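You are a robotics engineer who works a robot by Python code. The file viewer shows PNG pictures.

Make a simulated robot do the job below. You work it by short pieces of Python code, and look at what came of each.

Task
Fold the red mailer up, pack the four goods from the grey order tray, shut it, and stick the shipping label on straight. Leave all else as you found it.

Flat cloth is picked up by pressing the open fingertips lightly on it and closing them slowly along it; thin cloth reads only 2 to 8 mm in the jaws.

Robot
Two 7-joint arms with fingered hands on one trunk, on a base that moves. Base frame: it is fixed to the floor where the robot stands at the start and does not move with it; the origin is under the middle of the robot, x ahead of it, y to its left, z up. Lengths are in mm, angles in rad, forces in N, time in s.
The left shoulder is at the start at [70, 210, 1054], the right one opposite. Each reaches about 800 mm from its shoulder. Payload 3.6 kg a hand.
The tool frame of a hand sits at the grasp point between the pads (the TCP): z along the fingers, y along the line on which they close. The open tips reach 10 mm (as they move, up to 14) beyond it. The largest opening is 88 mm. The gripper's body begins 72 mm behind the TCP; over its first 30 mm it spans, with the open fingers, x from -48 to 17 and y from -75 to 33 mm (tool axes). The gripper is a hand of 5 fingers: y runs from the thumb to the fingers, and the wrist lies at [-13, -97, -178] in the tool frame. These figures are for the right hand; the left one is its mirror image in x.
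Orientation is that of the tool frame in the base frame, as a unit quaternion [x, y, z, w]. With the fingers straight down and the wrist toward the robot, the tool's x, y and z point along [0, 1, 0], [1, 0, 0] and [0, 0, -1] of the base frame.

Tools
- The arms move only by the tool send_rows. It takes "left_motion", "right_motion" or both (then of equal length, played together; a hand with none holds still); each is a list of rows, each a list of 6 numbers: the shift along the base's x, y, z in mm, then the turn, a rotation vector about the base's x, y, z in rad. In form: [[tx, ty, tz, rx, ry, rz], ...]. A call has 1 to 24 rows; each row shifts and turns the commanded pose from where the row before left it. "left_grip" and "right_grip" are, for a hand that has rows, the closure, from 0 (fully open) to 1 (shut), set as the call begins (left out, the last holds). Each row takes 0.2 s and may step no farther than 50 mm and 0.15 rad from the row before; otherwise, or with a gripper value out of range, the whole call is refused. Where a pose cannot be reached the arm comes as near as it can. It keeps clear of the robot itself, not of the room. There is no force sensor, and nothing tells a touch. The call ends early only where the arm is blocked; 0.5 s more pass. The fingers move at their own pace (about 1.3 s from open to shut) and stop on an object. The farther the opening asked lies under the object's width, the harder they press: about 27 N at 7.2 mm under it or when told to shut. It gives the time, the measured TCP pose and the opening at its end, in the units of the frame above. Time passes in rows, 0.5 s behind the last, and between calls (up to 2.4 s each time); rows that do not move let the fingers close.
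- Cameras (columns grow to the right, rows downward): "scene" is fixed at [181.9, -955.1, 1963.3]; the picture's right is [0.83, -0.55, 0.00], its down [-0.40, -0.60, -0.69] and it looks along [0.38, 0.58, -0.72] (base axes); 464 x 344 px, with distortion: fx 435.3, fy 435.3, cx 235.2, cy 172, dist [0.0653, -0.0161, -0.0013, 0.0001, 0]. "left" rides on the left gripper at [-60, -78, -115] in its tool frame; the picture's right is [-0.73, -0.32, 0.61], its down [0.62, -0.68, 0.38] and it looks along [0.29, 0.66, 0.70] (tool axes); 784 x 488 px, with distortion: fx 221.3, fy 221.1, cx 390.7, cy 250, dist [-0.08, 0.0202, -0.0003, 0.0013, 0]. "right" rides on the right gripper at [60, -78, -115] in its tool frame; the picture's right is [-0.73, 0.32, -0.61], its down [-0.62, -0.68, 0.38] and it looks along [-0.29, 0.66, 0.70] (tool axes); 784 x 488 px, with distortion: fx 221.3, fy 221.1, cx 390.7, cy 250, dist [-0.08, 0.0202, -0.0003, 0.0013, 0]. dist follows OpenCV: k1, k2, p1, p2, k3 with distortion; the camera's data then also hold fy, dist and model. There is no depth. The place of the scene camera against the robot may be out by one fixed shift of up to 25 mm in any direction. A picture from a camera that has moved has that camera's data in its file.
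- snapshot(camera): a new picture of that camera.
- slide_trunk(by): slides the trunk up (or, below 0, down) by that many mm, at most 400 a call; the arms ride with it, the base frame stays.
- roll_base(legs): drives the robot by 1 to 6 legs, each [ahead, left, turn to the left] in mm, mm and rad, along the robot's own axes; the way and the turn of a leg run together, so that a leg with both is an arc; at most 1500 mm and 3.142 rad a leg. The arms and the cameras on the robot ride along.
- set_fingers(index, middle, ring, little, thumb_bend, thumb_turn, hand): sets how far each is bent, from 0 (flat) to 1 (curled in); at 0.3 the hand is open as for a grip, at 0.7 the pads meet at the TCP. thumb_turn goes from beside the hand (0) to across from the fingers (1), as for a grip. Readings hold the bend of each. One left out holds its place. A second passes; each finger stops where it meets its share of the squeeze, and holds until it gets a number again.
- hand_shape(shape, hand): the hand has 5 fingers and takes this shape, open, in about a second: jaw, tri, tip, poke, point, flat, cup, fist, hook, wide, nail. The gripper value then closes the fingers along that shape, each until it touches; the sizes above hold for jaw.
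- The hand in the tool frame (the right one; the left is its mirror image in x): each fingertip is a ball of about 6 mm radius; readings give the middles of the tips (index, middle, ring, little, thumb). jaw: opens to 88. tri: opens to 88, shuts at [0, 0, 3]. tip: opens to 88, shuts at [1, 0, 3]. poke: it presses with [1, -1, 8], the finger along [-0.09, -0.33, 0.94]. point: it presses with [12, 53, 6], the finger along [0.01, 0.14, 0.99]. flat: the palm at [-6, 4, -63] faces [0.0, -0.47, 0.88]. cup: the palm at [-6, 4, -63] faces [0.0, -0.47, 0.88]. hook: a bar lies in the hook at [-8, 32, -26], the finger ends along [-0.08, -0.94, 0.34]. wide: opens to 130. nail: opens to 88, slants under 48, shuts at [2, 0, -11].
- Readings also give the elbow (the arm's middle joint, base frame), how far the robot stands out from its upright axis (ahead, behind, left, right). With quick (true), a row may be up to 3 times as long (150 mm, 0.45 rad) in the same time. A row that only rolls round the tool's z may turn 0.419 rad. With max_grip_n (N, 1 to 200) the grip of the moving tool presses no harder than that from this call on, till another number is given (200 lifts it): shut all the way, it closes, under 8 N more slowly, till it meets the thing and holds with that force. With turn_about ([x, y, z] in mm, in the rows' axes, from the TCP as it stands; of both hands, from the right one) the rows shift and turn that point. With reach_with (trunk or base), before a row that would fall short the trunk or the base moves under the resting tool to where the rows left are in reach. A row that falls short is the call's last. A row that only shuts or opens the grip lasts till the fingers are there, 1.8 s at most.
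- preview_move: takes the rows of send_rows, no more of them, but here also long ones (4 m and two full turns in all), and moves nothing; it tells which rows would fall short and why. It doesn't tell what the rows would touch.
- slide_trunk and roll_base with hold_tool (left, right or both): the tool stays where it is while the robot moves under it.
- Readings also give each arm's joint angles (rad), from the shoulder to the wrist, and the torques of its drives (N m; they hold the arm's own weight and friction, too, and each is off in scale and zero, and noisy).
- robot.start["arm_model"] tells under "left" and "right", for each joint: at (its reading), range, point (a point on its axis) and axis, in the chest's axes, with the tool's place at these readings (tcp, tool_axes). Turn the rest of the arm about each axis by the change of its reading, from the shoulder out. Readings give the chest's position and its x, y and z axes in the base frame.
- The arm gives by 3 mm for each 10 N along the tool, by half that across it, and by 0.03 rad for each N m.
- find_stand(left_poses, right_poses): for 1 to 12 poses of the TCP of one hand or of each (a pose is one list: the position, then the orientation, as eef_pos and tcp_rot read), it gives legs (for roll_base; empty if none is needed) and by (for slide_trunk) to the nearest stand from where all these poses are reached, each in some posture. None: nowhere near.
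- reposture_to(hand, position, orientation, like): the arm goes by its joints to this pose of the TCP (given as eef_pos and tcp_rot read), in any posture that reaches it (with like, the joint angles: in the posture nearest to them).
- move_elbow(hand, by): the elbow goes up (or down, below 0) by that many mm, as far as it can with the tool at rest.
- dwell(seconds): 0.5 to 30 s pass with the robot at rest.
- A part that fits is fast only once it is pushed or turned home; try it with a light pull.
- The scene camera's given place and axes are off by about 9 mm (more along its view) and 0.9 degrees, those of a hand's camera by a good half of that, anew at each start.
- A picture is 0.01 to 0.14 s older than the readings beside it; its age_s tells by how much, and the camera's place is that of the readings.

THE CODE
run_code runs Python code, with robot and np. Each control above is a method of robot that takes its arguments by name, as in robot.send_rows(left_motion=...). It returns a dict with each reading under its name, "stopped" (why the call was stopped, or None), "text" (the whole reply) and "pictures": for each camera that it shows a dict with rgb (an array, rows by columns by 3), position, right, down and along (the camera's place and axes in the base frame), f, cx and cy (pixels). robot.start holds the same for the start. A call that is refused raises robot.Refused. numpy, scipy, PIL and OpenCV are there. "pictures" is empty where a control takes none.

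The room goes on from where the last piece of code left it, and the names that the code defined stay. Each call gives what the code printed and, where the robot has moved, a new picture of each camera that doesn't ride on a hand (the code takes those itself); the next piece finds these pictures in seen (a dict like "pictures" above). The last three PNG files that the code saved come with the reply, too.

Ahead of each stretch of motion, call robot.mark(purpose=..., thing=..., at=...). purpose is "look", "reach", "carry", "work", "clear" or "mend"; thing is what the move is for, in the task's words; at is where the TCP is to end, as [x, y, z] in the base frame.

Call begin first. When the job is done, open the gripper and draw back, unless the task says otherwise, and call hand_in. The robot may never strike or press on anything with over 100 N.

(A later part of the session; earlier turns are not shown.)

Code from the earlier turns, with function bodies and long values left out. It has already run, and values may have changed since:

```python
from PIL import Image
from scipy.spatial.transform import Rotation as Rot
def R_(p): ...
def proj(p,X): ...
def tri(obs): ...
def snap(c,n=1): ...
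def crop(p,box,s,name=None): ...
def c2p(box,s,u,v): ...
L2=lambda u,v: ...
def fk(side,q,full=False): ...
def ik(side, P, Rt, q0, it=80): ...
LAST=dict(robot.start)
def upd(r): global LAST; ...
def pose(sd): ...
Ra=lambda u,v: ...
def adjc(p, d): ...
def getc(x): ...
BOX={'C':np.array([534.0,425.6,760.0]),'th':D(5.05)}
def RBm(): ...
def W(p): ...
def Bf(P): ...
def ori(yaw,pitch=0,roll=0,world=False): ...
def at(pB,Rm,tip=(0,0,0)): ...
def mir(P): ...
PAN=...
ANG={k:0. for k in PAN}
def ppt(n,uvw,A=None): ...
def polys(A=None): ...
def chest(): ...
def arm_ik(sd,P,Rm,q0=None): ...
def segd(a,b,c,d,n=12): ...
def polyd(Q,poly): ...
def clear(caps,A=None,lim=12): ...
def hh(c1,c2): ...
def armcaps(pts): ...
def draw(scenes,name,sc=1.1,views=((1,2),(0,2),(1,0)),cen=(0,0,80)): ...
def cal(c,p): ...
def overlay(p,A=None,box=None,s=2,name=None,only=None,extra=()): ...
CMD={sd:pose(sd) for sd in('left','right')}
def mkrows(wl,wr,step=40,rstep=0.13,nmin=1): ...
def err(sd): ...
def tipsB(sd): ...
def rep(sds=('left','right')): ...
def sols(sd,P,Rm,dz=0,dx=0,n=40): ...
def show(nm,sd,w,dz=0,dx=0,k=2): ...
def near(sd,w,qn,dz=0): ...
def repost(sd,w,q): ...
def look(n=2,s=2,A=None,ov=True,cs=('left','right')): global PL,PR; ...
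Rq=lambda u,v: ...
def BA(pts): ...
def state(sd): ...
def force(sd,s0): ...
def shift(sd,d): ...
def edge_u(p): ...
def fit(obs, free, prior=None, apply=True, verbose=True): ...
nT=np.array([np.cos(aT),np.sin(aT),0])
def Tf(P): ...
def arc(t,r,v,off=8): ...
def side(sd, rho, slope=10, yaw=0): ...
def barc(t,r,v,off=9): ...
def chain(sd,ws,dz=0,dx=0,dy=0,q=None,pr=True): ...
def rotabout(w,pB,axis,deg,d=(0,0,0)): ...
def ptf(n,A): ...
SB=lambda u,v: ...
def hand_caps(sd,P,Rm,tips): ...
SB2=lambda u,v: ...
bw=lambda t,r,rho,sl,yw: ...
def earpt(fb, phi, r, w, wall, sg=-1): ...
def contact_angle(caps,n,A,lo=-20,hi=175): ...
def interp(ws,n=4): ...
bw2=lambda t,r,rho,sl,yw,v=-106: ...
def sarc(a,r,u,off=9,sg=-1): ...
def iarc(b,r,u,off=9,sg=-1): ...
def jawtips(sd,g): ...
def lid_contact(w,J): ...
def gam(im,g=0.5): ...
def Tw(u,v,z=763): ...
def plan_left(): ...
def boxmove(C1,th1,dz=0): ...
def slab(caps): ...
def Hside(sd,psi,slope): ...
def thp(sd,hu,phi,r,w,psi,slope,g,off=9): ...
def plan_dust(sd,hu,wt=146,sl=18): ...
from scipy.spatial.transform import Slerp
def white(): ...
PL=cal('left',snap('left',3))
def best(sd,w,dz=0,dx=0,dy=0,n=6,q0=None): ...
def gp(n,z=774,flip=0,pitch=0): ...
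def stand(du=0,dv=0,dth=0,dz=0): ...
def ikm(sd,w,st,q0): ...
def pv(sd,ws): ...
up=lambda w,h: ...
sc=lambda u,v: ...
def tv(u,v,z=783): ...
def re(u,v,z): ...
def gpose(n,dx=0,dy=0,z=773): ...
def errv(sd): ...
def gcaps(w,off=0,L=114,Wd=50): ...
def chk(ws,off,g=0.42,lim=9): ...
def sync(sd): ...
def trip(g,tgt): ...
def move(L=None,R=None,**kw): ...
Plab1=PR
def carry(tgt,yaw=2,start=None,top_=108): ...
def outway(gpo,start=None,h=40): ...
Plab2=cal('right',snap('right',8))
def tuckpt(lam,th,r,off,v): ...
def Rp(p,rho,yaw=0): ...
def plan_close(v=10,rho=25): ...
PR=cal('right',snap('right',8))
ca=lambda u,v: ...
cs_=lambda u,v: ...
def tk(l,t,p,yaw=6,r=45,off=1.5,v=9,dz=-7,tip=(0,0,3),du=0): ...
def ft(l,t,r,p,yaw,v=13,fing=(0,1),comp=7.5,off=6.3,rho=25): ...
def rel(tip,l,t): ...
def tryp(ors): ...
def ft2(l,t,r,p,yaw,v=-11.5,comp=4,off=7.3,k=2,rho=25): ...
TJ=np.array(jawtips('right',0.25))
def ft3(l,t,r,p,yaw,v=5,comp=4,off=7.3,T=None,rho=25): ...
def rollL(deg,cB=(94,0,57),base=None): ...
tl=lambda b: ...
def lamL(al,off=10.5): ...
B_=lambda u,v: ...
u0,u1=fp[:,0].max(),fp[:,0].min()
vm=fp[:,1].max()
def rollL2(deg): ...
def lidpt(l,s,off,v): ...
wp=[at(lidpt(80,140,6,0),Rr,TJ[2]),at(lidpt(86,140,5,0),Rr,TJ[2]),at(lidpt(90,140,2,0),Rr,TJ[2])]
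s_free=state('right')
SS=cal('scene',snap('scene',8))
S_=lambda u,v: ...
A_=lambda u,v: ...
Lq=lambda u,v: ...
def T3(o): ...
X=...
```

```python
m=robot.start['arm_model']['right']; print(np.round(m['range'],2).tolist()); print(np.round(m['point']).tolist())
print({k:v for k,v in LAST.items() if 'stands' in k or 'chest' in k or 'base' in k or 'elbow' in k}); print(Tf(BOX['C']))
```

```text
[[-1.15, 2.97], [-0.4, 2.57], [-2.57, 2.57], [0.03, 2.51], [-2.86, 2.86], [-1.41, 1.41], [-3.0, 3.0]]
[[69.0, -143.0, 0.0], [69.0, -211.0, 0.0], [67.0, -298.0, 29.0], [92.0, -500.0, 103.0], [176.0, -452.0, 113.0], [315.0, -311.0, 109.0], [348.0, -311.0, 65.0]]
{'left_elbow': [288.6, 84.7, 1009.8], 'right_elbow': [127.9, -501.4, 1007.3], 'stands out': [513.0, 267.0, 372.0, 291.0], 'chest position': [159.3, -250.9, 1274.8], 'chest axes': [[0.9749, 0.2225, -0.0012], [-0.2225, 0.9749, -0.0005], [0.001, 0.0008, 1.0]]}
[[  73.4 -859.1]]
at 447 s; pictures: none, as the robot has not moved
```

```python
oT=lambda yaw,p,roll=0:ori(12.1+yaw,p,roll,world=True)
def atT(u,v,z,Rm,tip=(0,0,3)): return (Tw(u,v,z)-Rm@np.array(tip,float),Rm)
qR=np.array(LAST['right_joint angles'])
def ev(du,dv,dz,dth=0,yaw=0,ub=155,pr=False):
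    st=stand(du,dv,dth,dz); q=qR; out=[]
    for w in [atT(ub-41,-891,900,oT(yaw,62)),atT(250,-1150,900,oT(yaw,60)),atT(350,-1348,850,oT(yaw,58)),atT(425,-1348,831,oT(yaw,58)),atT(250,-1150,900,oT(yaw,60)),atT(ub-41,-891,858,oT(yaw,68))]:
        q,ep,er,mg=ikm('right',w,st,q); pp=fk('right',q,True)[2]@st[1].T+st[0]; out.append((ep,er,mg))
        if pr: print(q.round(2),round(ep,1),round(er,3),round(mg,2),'elb',Tf(pp[3])[0].round(),pp[3][2].round(),'wr',Tf(pp[5])[0].round(),pp[5][2].round())
    o=np.array(out); return o[:,0].max().round(1),o[:,1].max().round(3),o[:,2].round(2)
for du in (0,40):
  for dv in (-150,-220,-290):
    for dz in (-60,-140,-220):
        print(du,dv,dz,ev(du,dv,dz))
```

```text
0 -150 -60 (np.float64(7.9), np.float64(0.011), array([0.26, 0.72, 0.95, 0.16, 0.61, 0.27]))
0 -150 -140 (np.float64(0.0), np.float64(0.0), array([0.27, 0.5 , 1.02, 0.85, 0.5 , 0.33]))
0 -150 -220 (np.float64(0.0), np.float64(0.0), array([0.24, 0.32, 0.56, 1.03, 0.32, 0.31]))
0 -220 -60 (np.float64(0.0), np.float64(0.0), array([0.14, 0.52, 0.8 , 0.4 , 0.68, 0.08]))
0 -220 -140 (np.float64(0.0), np.float64(0.0), array([0.14, 0.46, 0.86, 0.93, 0.54, 0.14]))
0 -220 -220 (np.float64(0.0), np.float64(0.0), array([0.08, 0.39, 0.44, 0.69, 0.39, 0.14]))
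0 -290 -60 (np.float64(23.5), np.float64(0.057), array([0.  , 0.46, 0.71, 0.52, 0.49, 0.  ]))
0 -290 -140 (np.float64(8.3), np.float64(0.022), array([0.  , 0.47, 0.79, 0.79, 0.49, 0.  ]))
0 -290 -220 (np.float64(11.4), np.float64(0.034), array([0.  , 0.41, 0.42, 0.61, 0.44, 0.  ]))
40 -150 -60 (np.float64(0.0), np.float64(0.0), array([0.27, 0.62, 0.92, 0.68, 0.62, 0.28]))
40 -150 -140 (np.float64(0.0), np.float64(0.0), array([0.3 , 0.37, 0.95, 1.05, 0.37, 0.31]))
40 -150 -220 (np.float64(0.0), np.float64(0.0), array([0.24, 0.18, 0.5 , 0.68, 0.18, 0.32]))
40 -220 -60 (np.float64(0.0), np.float64(0.0), array([0.14, 0.48, 0.74, 0.84, 0.55, 0.09]))
40 -220 -140 (np.float64(0.0), np.float64(0.0), array([0.14, 0.44, 0.82, 1.  , 0.44, 0.15]))
40 -220 -220 (np.float64(0.0), np.float64(0.0), array([0.08, 0.26, 0.42, 0.55, 0.26, 0.14]))
40 -290 -60 (np.float64(20.3), np.float64(0.053), array([0.  , 0.47, 0.68, 0.78, 0.48, 0.  ]))
40 -290 -140 (np.float64(7.0), np.float64(0.019), array([0.  , 0.36, 0.67, 0.86, 0.46, 0.  ]))
40 -290 -220 (np.float64(14.0), np.float64(0.04), array([0.  , 0.38, 0.43, 0.53, 0.38, 0.  ]))
at 447 s; pictures: none, as the robot has not moved
```

```python
for a in [(0,-100,-180),(20,-110,-160),(0,-130,-160),(0,0,-220),(40,-50,-200)]:
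    print(a,ev(*a,pr=True))
```

```text
[-0.14 -0.07 -0.93  2.08  1.6   0.87 -2.06] 0.0 0.0 0.33 elb [ -265. -1113.] 791.0 wr [ -91. -904.] 899.0
[ 0.19  0.77 -0.58  2.13  2.34  0.8  -1.72] 0.0 0.0 0.39 elb [ -169. -1359.] 872.0 wr [   45. -1162.] 907.0
[ 0.33  0.86 -0.41  1.41  1.64  0.23 -0.73] 0.0 0.0 1.1 elb [ -143. -1381.] 906.0 wr [  146. -1360.] 864.0
[ 0.73  0.73 -0.79  0.92  1.11  0.33 -0.09] 0.0 0.0 0.88 elb [  -59. -1344.] 929.0 wr [  220. -1360.] 845.0
[ 0.09  0.63 -0.42  2.13  2.39  0.69 -1.89] 0.0 0.0 0.39 elb [ -188. -1329.] 844.0 wr [   45. -1163.] 907.0
[-0.08  0.03 -0.98  1.91  1.38  0.94 -1.71] 0.0 0.0 0.43 elb [ -249. -1144.] 787.0 wr [ -90. -904.] 836.0
(0, -100, -180) (np.float64(0.0), np.float64(0.0), array([0.33, 0.39, 1.1 , 0.88, 0.39, 0.43]))
[-0.21 -0.08 -0.96  2.03  1.47  0.86 -1.95] 0.0 0.0 0.32 elb [ -267. -1122.] 814.0 wr [ -91. -904.] 899.0
[ 0.09  0.71 -0.55  2.14  2.24  0.78 -1.71] 0.0 0.0 0.37 elb [ -172. -1357.] 876.0 wr [   45. -1162.] 907.0
[ 0.23  0.83 -0.35  1.47  1.58  0.25 -0.72] 0.0 0.0 1.05 elb [ -142. -1386.] 912.0 wr [  146. -1360.] 864.0
[ 0.6   0.71 -0.65  1.01  1.1   0.32 -0.18] 0.0 0.0 0.98 elb [  -60. -1353.] 928.0 wr [  220. -1360.] 845.0
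[-0.01  0.56 -0.4   2.14  2.28  0.65 -1.88] 0.0 0.0 0.37 elb [ -193. -1322.] 850.0 wr [   45. -1163.] 907.0
[-0.2  -0.02 -0.94  1.85  1.2   0.89 -1.6 ] 0.0 0.0 0.38 elb [ -264. -1138.] 811.0 wr [ -90. -904.] 836.0
(20, -110, -160) (np.float64(0.0), np.float64(0.0), array([0.32, 0.37, 1.05, 0.98, 0.37, 0.38]))
[-0.08 -0.1  -0.99  1.94  1.54  0.94 -1.95] 0.0 0.0 0.3 elb [ -250. -1133.] 812.0 wr [ -91. -904.] 899.0
[ 0.2   0.67 -0.65  2.08  2.25  0.82 -1.72] 0.0 0.0 0.44 elb [ -164. -1364.] 873.0 wr [   45. -1162.] 907.0
[ 0.34  0.81 -0.47  1.42  1.7   0.3  -0.82] 0.0 0.0 1.09 elb [ -140. -1401.] 916.0 wr [  146. -1360.] 864.0
[ 0.71  0.67 -0.79  0.93  1.22  0.36 -0.24] 0.0 0.0 0.89 elb [  -57. -1361.] 936.0 wr [  220. -1360.] 845.0
[ 0.13  0.59 -0.54  2.08  2.26  0.74 -1.81] 0.0 0.0 0.44 elb [ -178. -1345.] 857.0 wr [   45. -1163.] 907.0
[-0.04 -0.03 -1.03  1.76  1.34  1.01 -1.64] 0.0 0.0 0.38 elb [ -237. -1155.] 809.0 wr [ -90. -904.] 836.0
(0, -130, -160) (np.float64(0.0), np.float64(0.0), array([0.3 , 0.44, 1.09, 0.89, 0.44, 0.38]))
[-0.35 -0.08 -0.64  2.42 -1.15 -0.58  0.68] 0.0 0.0 0.09 elb [ -322. -1019.] 760.0 wr [ -91. -904.] 899.0
[ 0.02  1.01 -0.26  2.14 -0.63 -0.62  1.53] 0.0 0.0 0.37 elb [ -205. -1314.] 886.0 wr [   45. -1162.] 906.0
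[ 0.36  0.73  0.07  1.2  -1.03  0.28  1.7 ] 0.0 0.0 1.13 elb [ -130. -1262.] 852.0 wr [  146. -1360.] 864.0
[ 0.8   0.58 -0.01  0.58 -0.81  0.49  1.21] 0.0 0.0 0.55 elb [  -32. -1223.] 898.0 wr [  220. -1360.] 845.0
[-0.04  0.8  -0.08  2.14 -0.42 -0.51  1.16] 0.0 0.0 0.37 elb [ -216. -1275.] 838.0 wr [   45. -1162.] 906.0
[-0.31  0.11 -0.67  2.26 -1.62 -0.62  1.29] 0.0 0.0 0.25 elb [ -313. -1076.] 756.0 wr [ -90. -904.] 836.0
(0, 0, -220) (np.float64(0.0), np.float64(0.0), array([0.09, 0.37, 1.13, 0.55, 0.37, 0.25]))
[-0.38 -0.03 -0.87  2.33  1.59  0.72 -2.16] 0.0 0.0 0.19 elb [ -295. -1078.] 783.0 wr [ -91. -904.] 899.0
[-0.04  0.96 -0.37  2.28  2.38  0.78 -1.63] 0.0 0.0 0.23 elb [ -177. -1352.] 888.0 wr [   45. -1162.] 907.0
[ 0.12  0.94 -0.17  1.5   1.32  0.15 -0.37] 0.0 0.0 1.01 elb [ -145. -1353.] 895.0 wr [  146. -1360.] 864.0
[ 0.53  0.83 -0.49  1.09  0.73  0.23  0.21] 0.0 0.0 1.05 elb [  -64. -1323.] 901.0 wr [  220. -1360.] 845.0
[-0.09  0.85 -0.27  2.28  2.43  0.7  -1.75] 0.0 0.0 0.23 elb [ -189. -1334.] 866.0 wr [   45. -1162.] 907.0
[-0.33  0.1  -0.87  2.16  1.29  0.78 -1.73] 0.0 0.0 0.35 elb [ -282. -1116.] 778.0 wr [ -90. -904.] 836.0
(40, -50, -200) (np.float64(0.0), np.float64(0.0), array([0.19, 0.23, 1.01, 1.05, 0.23, 0.35]))
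at 447 s; pictures: none, as the robot has not moved
```

```python
for dz in (-170,-200): print(dz,ev(0,0,dz,ub=168,pr=True))
qL=np.array(LAST['left_joint angles'])
for yaw,p in[(-70,35),(-50,35),(-60,45),(-45,45)]:
    st=stand(0,0,0,-190); q=qL; print(yaw,p)
    for w in [atT(190,-800,930,oT(yaw,p),(-5,6,3)),atT(208,-891,846,oT(yaw,p),(-5,6,3))]:
        q,ep,er,mg=ikm('left',w,st,q); pp=fk('left',q,True)[2]@st[1].T+st[0]
        print(q.round(2),round(ep,1),round(er,3),round(mg,2),'elb',Tf(pp[3])[0].round(),pp[3][2].round(),'wr',Tf(pp[5])[0].round(),pp[5][2].round(),'cam',Tf(w[0]+w[1]@[-60,-78,-115])[0].round(),(w[0]+w[1]@[-60,-78,-115])[2].round())
```

```text
[-0.35 -0.03 -0.58  2.28  1.77  0.51 -2.14] 0.0 0.0 0.24 elb [ -324. -1034.] 809.0 wr [ -78. -904.] 899.0
[-0.05  0.87 -0.24  2.04  2.3   0.52 -1.53] 0.0 0.0 0.47 elb [ -219. -1288.] 901.0 wr [   45. -1162.] 907.0
[ 0.37  0.65  0.09  1.05  2.38 -0.37 -1.81] 0.0 0.0 0.48 elb [ -122. -1244.] 890.0 wr [  146. -1360.] 864.0
[ 0.94  0.53  0.03  0.19  2.48 -0.68 -2.27] 7.0 0.01 0.16 elb [   -6. -1210.] 973.0 wr [  215. -1355.] 849.0
[-0.08  0.77 -0.15  2.04  2.38  0.44 -1.7 ] 0.0 0.0 0.47 elb [ -226. -1268.] 880.0 wr [   45. -1162.] 907.0
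[-0.26  0.17 -0.68  2.09  1.37  0.69 -1.58] 0.0 0.0 0.42 elb [ -297. -1093.] 804.0 wr [ -77. -904.] 836.0
-170 (np.float64(7.0), np.float64(0.01), array([0.24, 0.47, 0.48, 0.16, 0.47, 0.42]))
[-0.32 -0.05 -0.61  2.35 -1.21 -0.56  0.79] 0.0 0.0 0.16 elb [ -314. -1026.] 778.0 wr [ -78. -904.] 899.0
[ 0.    0.98 -0.28  2.1  -0.72 -0.6   1.59] 0.0 0.0 0.41 elb [ -208. -1308.] 898.0 wr [   45. -1162.] 906.0
[ 0.37  0.65  0.15  1.15 -1.04  0.35  1.61] 0.0 0.0 1.05 elb [ -124. -1246.] 860.0 wr [  146. -1360.] 864.0
[ 0.87  0.54  0.08  0.42 -0.83  0.59  1.08] 0.0 0.0 0.38 elb [  -19. -1215.] 927.0 wr [  220. -1360.] 845.0
[-0.07  0.69 -0.04  2.1  -0.42 -0.43  1.07] 0.0 0.0 0.41 elb [ -224. -1253.] 837.0 wr [   45. -1162.] 906.0
[-0.31  0.09 -0.63  2.18 -1.69 -0.59  1.41] 0.0 0.0 0.33 elb [ -310. -1070.] 775.0 wr [ -77. -904.] 836.0
-200 (np.float64(0.0), np.float64(0.0), array([0.16, 0.41, 1.05, 0.38, 0.41, 0.33]))
-70 35
[ 0.63  0.63 -0.51  1.91  1.55 -0.97 -0.57] 0.0 0.0 0.45 elb [ -75. -467.] 893.0 wr [ 142. -617.] 1019.0 cam [  92. -691.] 978.0
[ 0.57  0.35 -0.63  1.7   1.33 -0.87 -0.68] 0.0 0.0 0.54 elb [ -68. -546.] 850.0 wr [ 161. -708.] 935.0 cam [ 110. -782.] 894.0
-50 35
[ 0.61  0.74 -0.64  2.16  0.96 -0.77  0.11] 0.0 0.0 0.36 elb [ -92. -441.] 904.0 wr [  83. -645.] 1019.0 cam [  60. -731.] 978.0
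[ 0.53  0.43 -0.78  1.93  0.65 -0.7   0.06] 0.0 0.0 0.59 elb [ -84. -526.] 847.0 wr [ 101. -736.] 935.0 cam [  78. -822.] 894.0
-60 45
[ 0.43  0.61 -0.41  2.03  1.4  -0.75 -0.5 ] 0.0 0.0 0.48 elb [-116. -471.] 860.0 wr [ 105. -618.] 985.0 cam [  71. -704.] 954.0
[ 0.38  0.31 -0.54  1.8   1.22 -0.67 -0.68] 0.0 0.0 0.71 elb [-113. -557.] 819.0 wr [ 123. -708.] 901.0 cam [  89. -795.] 870.0
-45 45
[ 0.49  0.78 -0.66  2.21  0.66 -0.55  0.31] 0.0 0.0 0.31 elb [-118. -434.] 892.0 wr [  61. -646.] 985.0 cam [  50. -738.] 954.0
[ 0.39  0.41 -0.74  1.94  0.43 -0.49  0.15] 0.0 0.0 0.57 elb [-117. -533.] 825.0 wr [  79. -737.] 901.0 cam [  68. -829.] 870.0
at 447 s; pictures: none, as the robot has not moved
```

```python
P,Rm=CMD['left']; RB=RBm()
LS=atT(175,-745,935,oT(-65,35),(-5,6,3))
sl_=Slerp([0,1],Rot.from_matrix([Rm,LS[1]])); print(np.degrees(Rot.from_matrix(LS[1]@Rm.T).magnitude()))
wl=[(P+RB@[9,15,6],Rm),(P+RB@[12,80,30],sl_(0.12).as_matrix()),(P+RB@[20,95,75],sl_(0.5).as_matrix()),LS]
tp=LAST['left_fingertips']
for w in wl: print(Bf(w[0]).round(),clear(hand_caps('left',*w,tp),ANG,lim=10),max(Tf(c[2])[0][0] for c in hand_caps('left',*w,tp)).round())
print(pv('left',wl)[:200]); chain('left',wl);
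RS=atT(250,-1150,925,oT(0,58))
P,Rm=CMD['right']; wd=(P+nT*95+[0,0,-1],Rm)
wr=[wd,(wd[0]+[0,0,25]-nT*15,Rm),RS]
print(pv('right',wr)[:200]); chain('right',wr);
B0=BOX['C'].copy(); BOX['C']=B0+nT*95; print(clear(hand_caps('right',*wd,TJ),ANG,lim=25)); BOX['C']=B0
```

```text
77.45353930869256
[65. 93. 55.] {('t0', 'back'): 7} 199.0
[ 68. 158.  79.] {} 204.0
[ 76. 173. 124.] {} 210.0
[105. 121. 171.] {} 224.0
every row is in reach
left fingertips at the last pose, as now bent (base frame): [[631.0, -73.0, 954.0], [643.0, -64.0, 956.0], [654.0, -55.0, 958.0], [662.0, -40.0, 973.0], [547.0, -47.0, 928.0]]
[ 0.43  0.36 -0.72  0.72  2.39 -1.19 -0.82] err 0.0 0.0 mg 0.22 elb [-104. -546.] 1017.0 wr [ 122. -564.] 832.0
[ 0.4   0.53 -0.68  0.88  2.39 -1.21 -0.87] err 0.0 0.0 mg 0.2 elb [-119. -497.] 1032.0 wr [ 124. -500.] 869.0
[ 0.32  0.72 -0.61  1.31  2.27 -0.99 -1.06] err 0.0 0.0 mg 0.43 elb [-150. -447.] 1053.0 wr [ 120. -494.] 950.0
[ 0.34  0.76 -0.67  1.68  1.92 -0.64 -1.23] err 0.0 0.0 mg 0.78 elb [-148. -437.] 1062.0 wr [ 112. -567.] 1024.0
every row is in reach
right fingertips at the last pose, as now bent (base frame): [[790.0, -420.0, 958.0], [793.0, -434.0, 958.0], [794.0, -448.0, 961.0], [787.0, -463.0, 967.0], [751.0, -434.0, 891.
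[-0.33  0.12 -0.37  1.55 -0.56  0.42  0.78] err 0.0 0.0 mg 0.52 elb [ -313. -1085.] 977.0 wr [ -74. -982.] 844.0
[-0.4   0.16 -0.39  1.69 -0.57  0.35  0.8 ] err 0.0 0.0 mg 0.56 elb [ -332. -1096.] 984.0 wr [ -89. -982.] 869.0
[-0.11  0.21  0.13  1.63 -0.54  0.15  0.76] err 0.0 0.0 mg 0.61 elb [ -243. -1125.] 974.0 wr [   46. -1162.] 939.0
{('palm', 'front'): 10, ('t0', 'front'): 14, ('f1', 'front'): 22, ('t1', 'front'): 20, ('f2', 'front'): 17, ('t2', 'front'): 24, ('f3', 'front'): 13, ('t3', 'front'): 21, ('t4', 'front'): 23, ('palm', 'lid'): 17, ('t0', 'lid'): 1, ('f1', 'lid'): 22, ('t1', 'lid'): -3, ('f2', 'lid'): 19, ('t2', 'lid'): -5, ('f3', 'lid'): 15, ('t3', 'lid'): -1, ('palm', 'tuck'): 17, ('t0', 'tuck'): 3, ('f1', 'tuck'): 22, ('t1', 'tuck'): 9, ('f2', 'tuck'): 19, ('t2', 'tuck'): 13, ('f3', 'tuck'): 15, ('t3', 'tuck'): 12, ('t4', 'table'): 19}
at 447 s; pictures: scene
```

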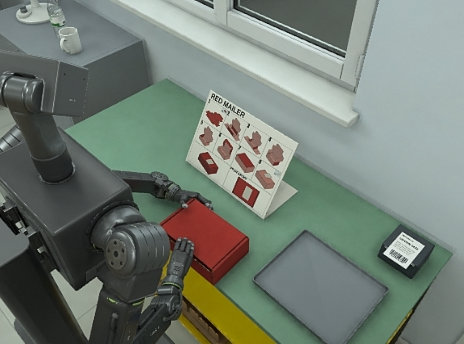

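```python
P,Rm=CMD['right']
robot.mark(purpose='clear',thing='red mailer',at=LS[0].round().tolist())
move(L=wl,R=[(P+[0,0,-1.],Rm),(P+[0,0,-2.],Rm),(P+[0,0,-3.],Rm),(P+[0,0,-3.5],Rm)],step=28)
print(tipsB('right'), LAST['right_bend'])
look(2,2,ov=False); SS=cal('scene',snap('scene',4)); crop(SS,(150,180,260,295),9,'s.png')
```

```text
left B [103.9 119.7 169.8] err [-1.4 -1.  -1.2] [-0.1 -0.3  0.5] open 77.2 q [0.342, 0.777, -0.682, 1.695, 1.934, -0.611, -1.237]
right B [-92.3  10.2  55. ] err [-1.7 -0.7  2.9] [-0.2 -0.5  0.2] open 67.6 q [-0.604, 0.096, -0.33, 1.669, -0.56, 0.545, 0.646]
[[ -68.9   22.9   84.7]
 [ -61.9   11.7   80.8]
 [ -55.5   -1.9   79.3]
 [ -55.2  -18.3   83.1]
 [-114.2    5.1   22.4]] [0.4, 0.4, 0.4, 0.4, 0.39, 0.99]
at 451 s; pictures: scene, l.png, r.png, s.png
```

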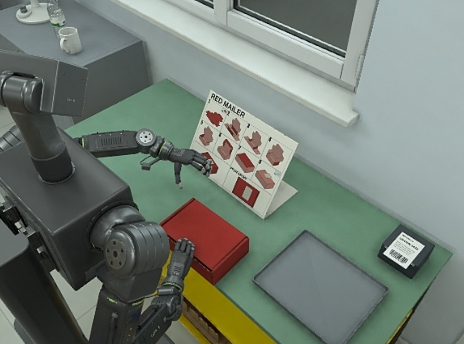

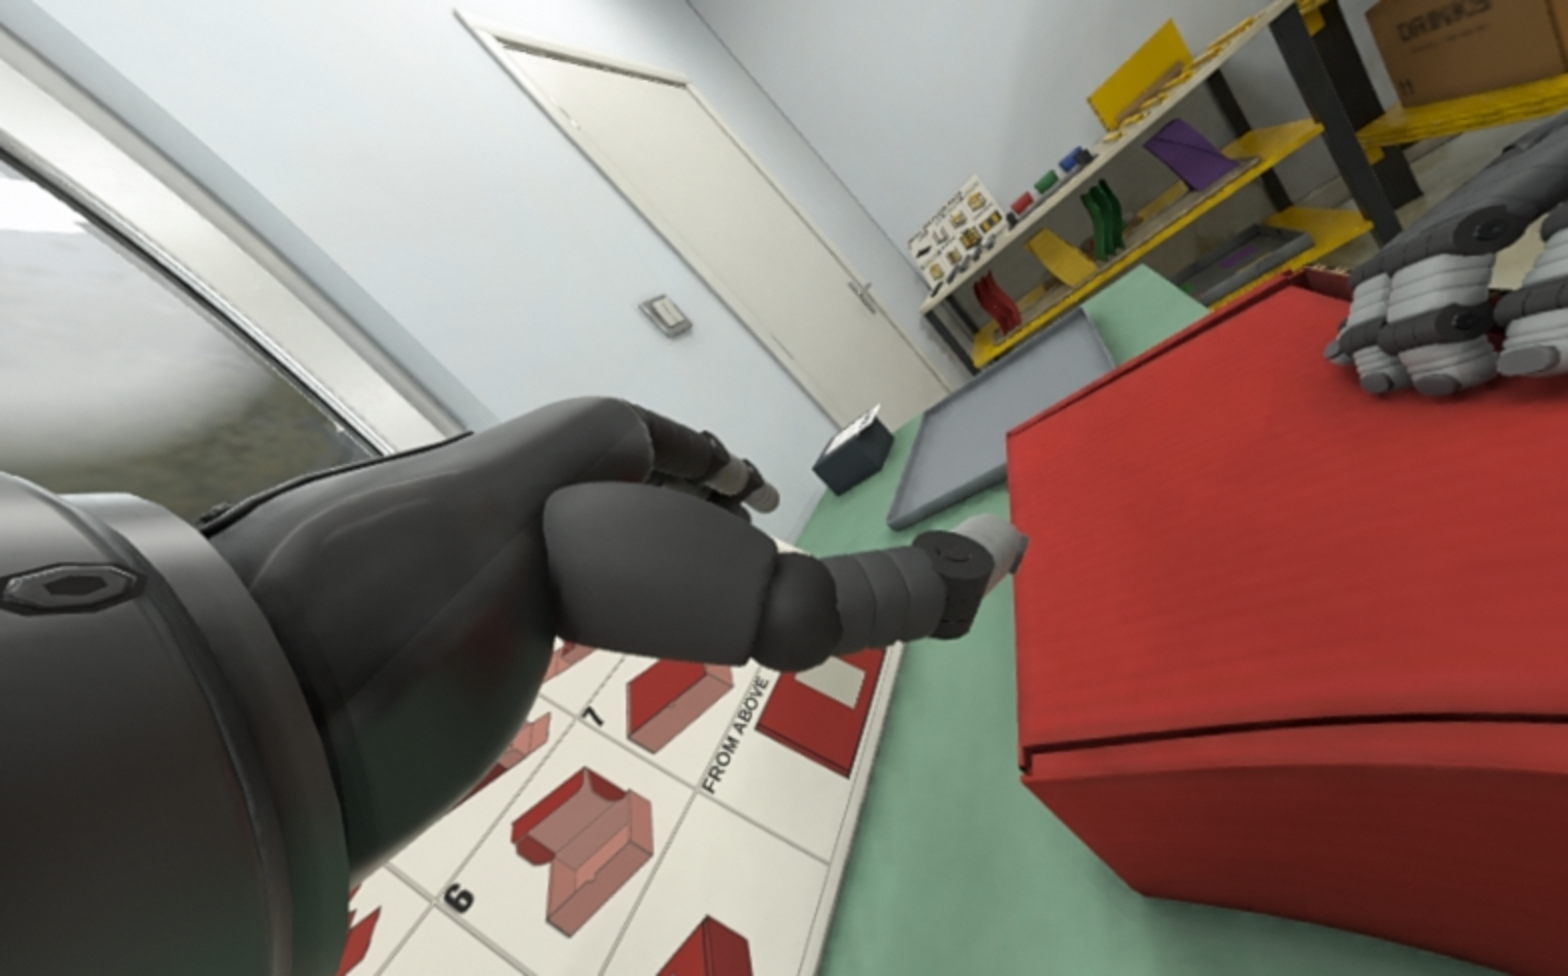

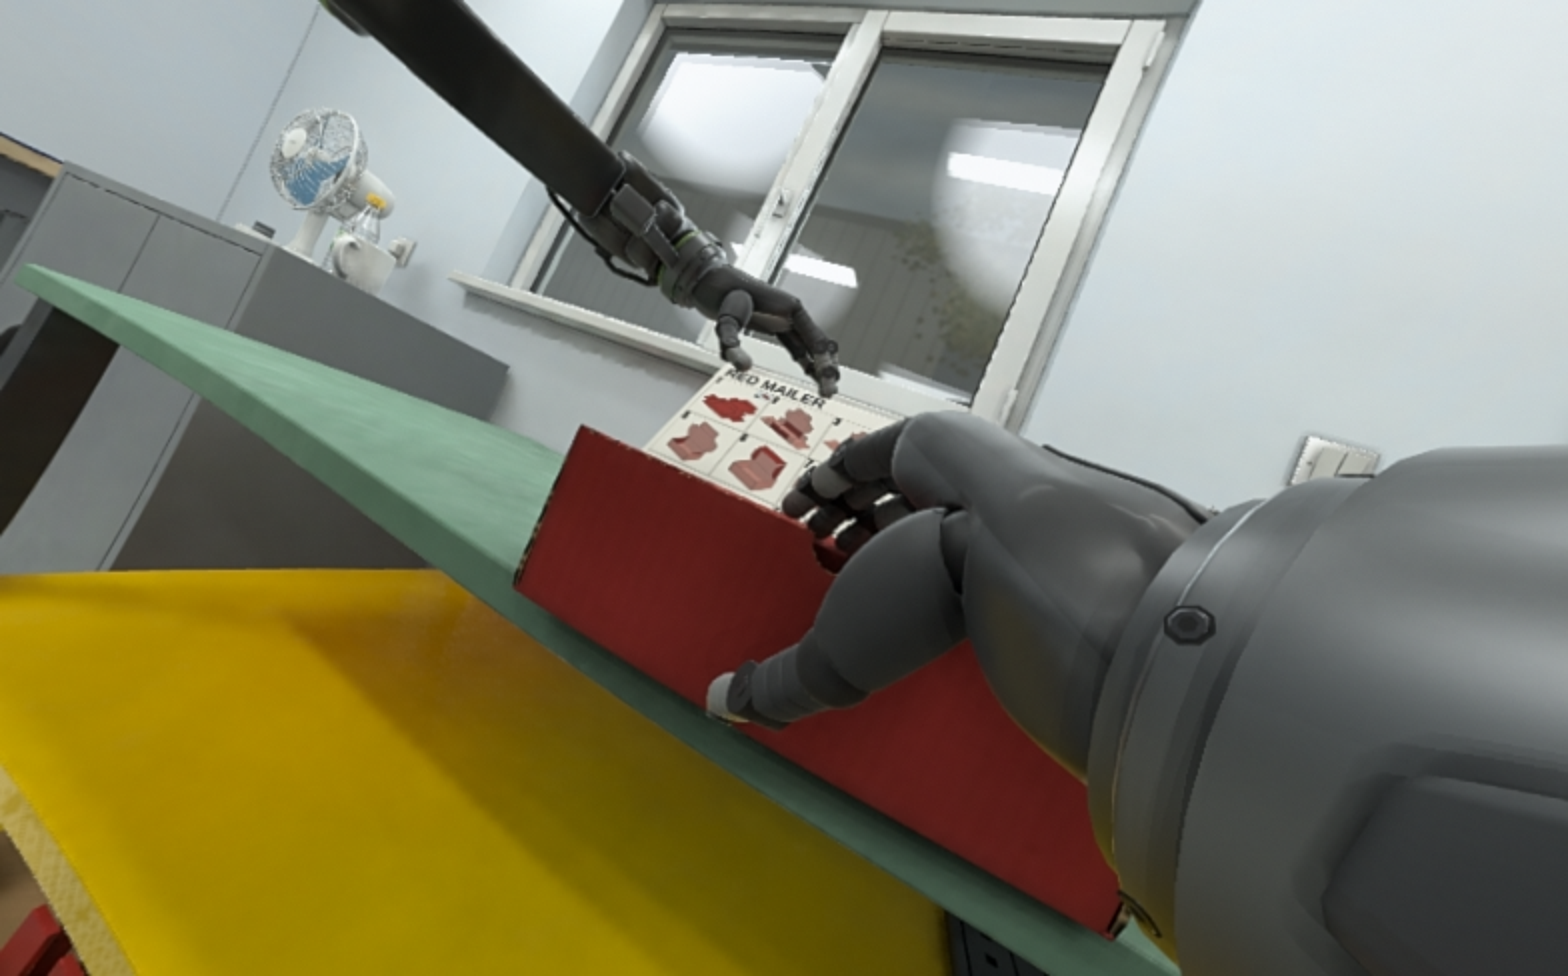

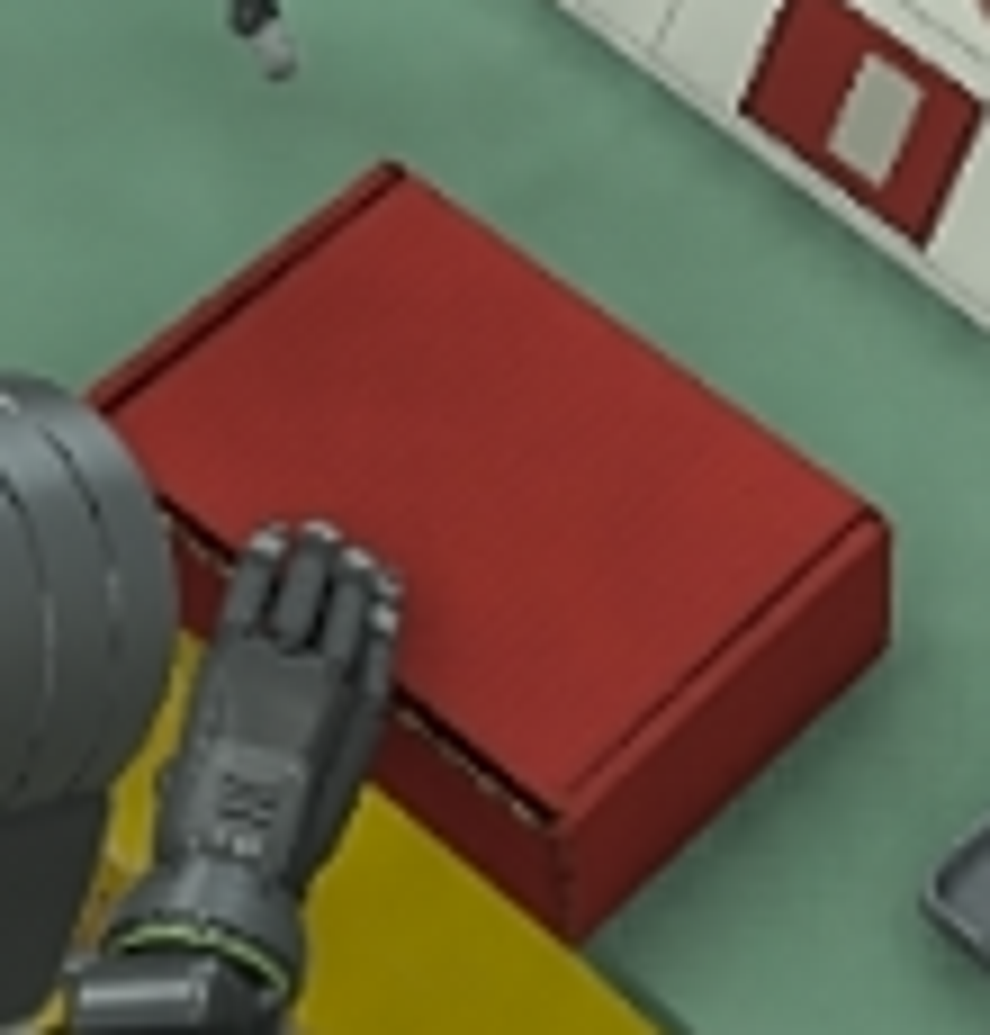

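```python
P,Rm=CMD['right']; wd=(P+nT*95,Rm)
robot.mark(purpose='work',thing='red mailer, slid back from the table edge',at=wd[0].round().tolist())
move(R=[wd],step=12)
print(tipsB('right'), LAST['right_bend'])
wu=(wd[0]+[0,0,28]-nT*14,Rm)
robot.mark(purpose='clear',thing='red mailer',at=wu[0].round().tolist())
move(R=[(wd[0]+[0,0,8]-nT*2,Rm),wu],step=8)
look(2,2,ov=False); SS=cal('scene',snap('scene',4)); crop(SS,(160,160,280,285),8,'s.png')
```

```text
right B [ 2.8 10.5 55.4] err [-1.6  1.   3.3] [-0.3 -0.5  0. ] open 65.3 q [-0.335, 0.119, -0.374, 1.548, -0.539, 0.429, 0.749]
[[ 26.3  23.2  85. ]
 [ 33.2  11.9  81.2]
 [ 39.6  -1.6  79.7]
 [ 39.8 -18.1  83.5]
 [-20.6   5.4  23.4]] [0.4, 0.4, 0.4, 0.4, 0.4, 0.99]
right B [-10.3   8.5  79.1] err [-0.6 -1.2 -1. ] [-0.2 -0.2  0.1] open 66.5 q [-0.396, 0.168, -0.398, 1.693, -0.539, 0.351, 0.775]
at 455 s; pictures: scene, l.png, r.png, s.png
```

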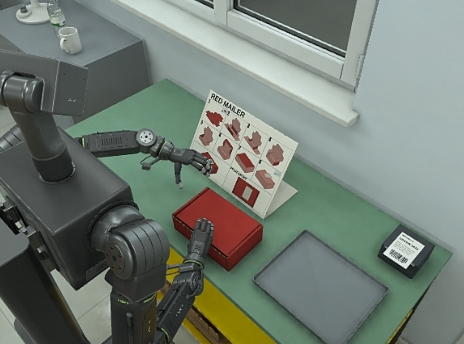

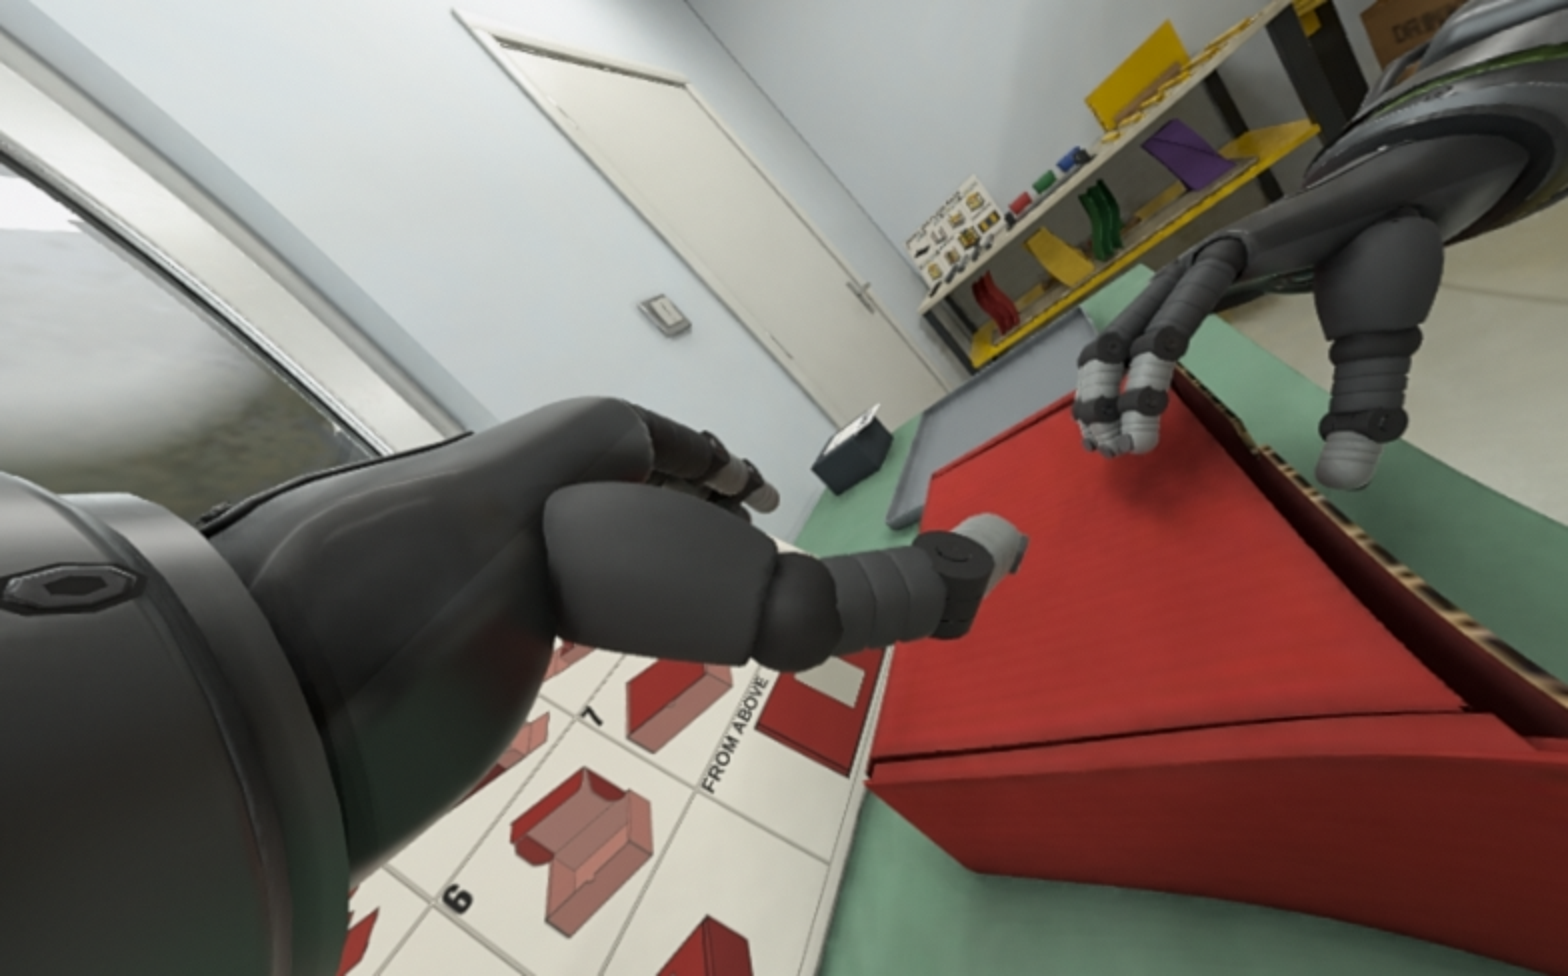

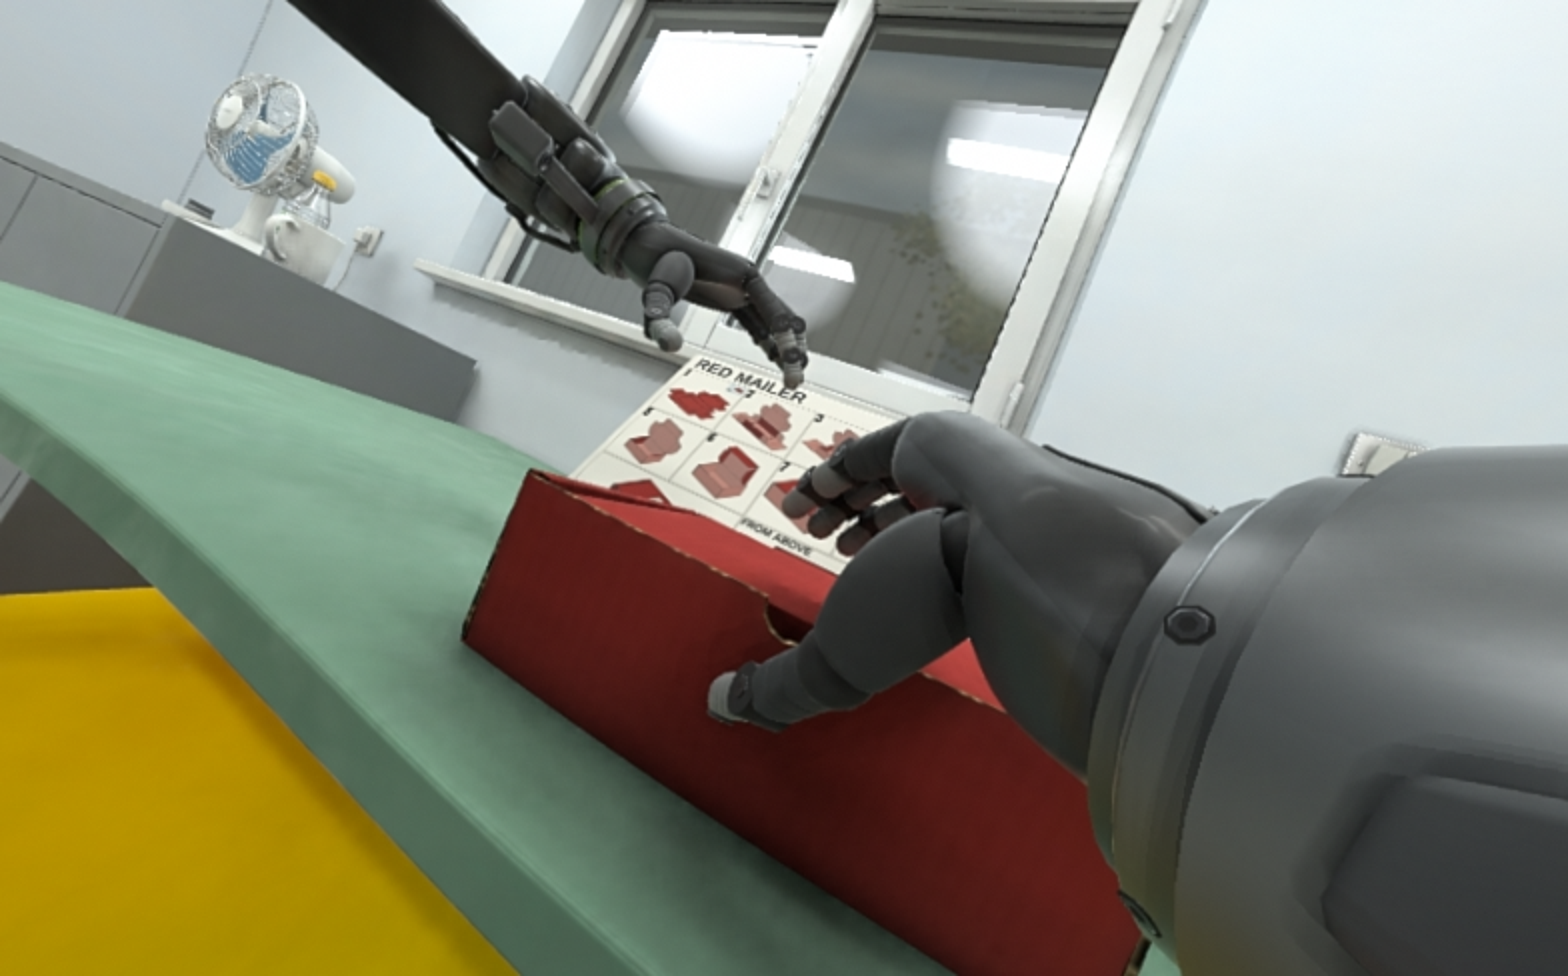

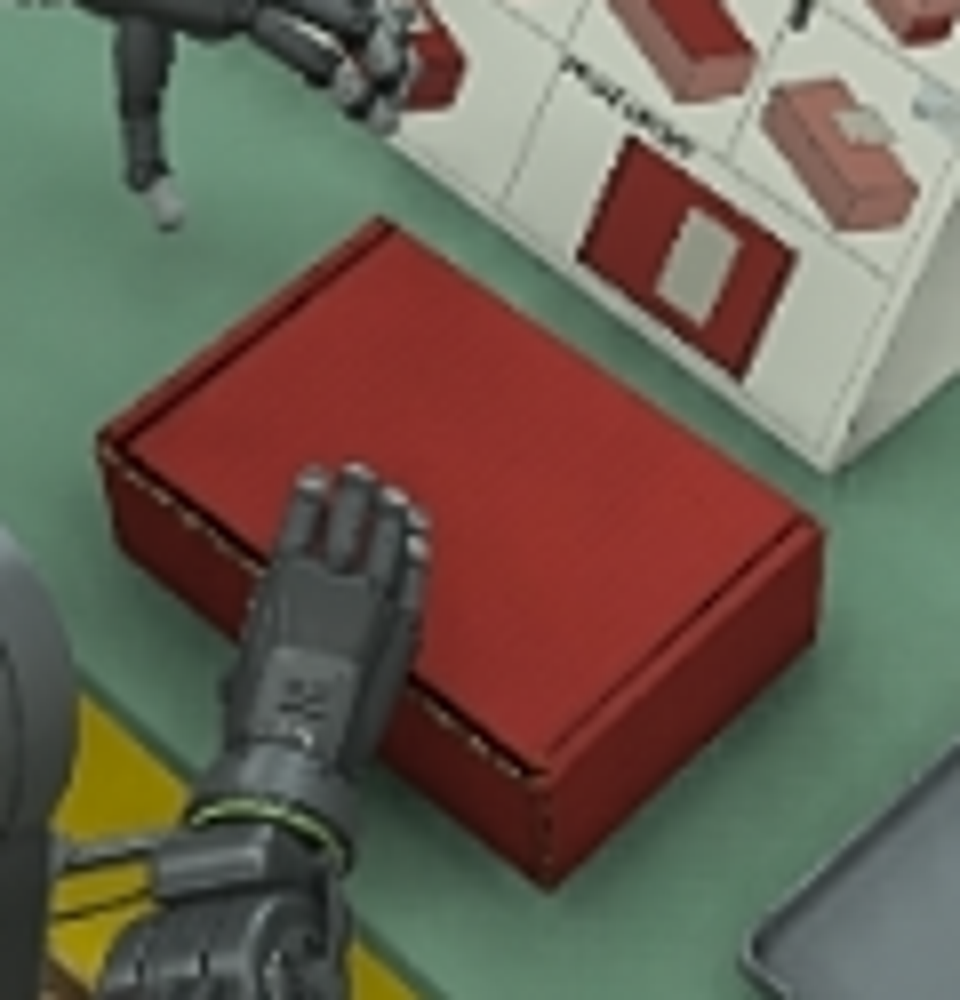

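```python
S_=lambda u,v:c2p((160,160,280,285),8,u,v)
BOX['C']=BOX['C']+nT*80; print(PAN['back'],PAN['outL'])
obs=[(PR,L2(531,472),'front',(u1,vm)),(PR,L2(465,640),'front',(u0+1,vm)),(PR,L2(768,597),'front',(u1,12)),
(PL,L2(866,780),'back',(160,vm)),(PL,L2(973,872),'back',(83.5,vm)),(PL,L2(1465,707),'lid',(321,114)),(PL,L2(932,477),'lid',(160,-114)),
(SS,S_(97,437),'front',(u1,vm)),(SS,S_(540,778),'front',(u1,-vm)),(SS,S_(550,890),'front',(u0,-vm)),(SS,S_(825,528),'back',(160,-vm)),(SS,S_(815,642),'back',(83.5,-vm)),(SS,S_(380,215),'back',(160,vm)),(SS,S_(125,447),'lid',(321,114)),(SS,S_(540,755),'lid',(321,-114))]
fit(obs,['x','y','th','lid','front','back'],apply=True); print(Tf(BOX['C']))
overlay(PL,s=2,name='l.png',only=['lid','front','back','outL','spL']); overlay(PR,s=2,name='r.png',only=['lid','front','back','outL']); overlay(SS,box=(160,160,280,285),s=8,name='s.png',only=['lid','front','back','outR']);
```

```text
('base', (83.5, 0), (0, -1), [(83.5, -124.5), (83.5, 124.5), (160, 124.5), (160, -124.5)]) ('base', (0, 124.5), (1, 0), [(-82, 124.5), (82, 124.5), (82, 204), (-82, 204)])
{'x': 603.1, 'y': -166.1, 'th': 15.0, 'lid': 94.1, 'front': 91.1, 'back': 89.1} res [0.4 4.5 1.2 2.4 4.  0.5 4.1 0.6 0.7 0.6 1.7 1.8 0.4 1.2 1.2]
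[[ 140.3 -858.6]]
at 455 s; pictures: l.png, r.png, s.png
```

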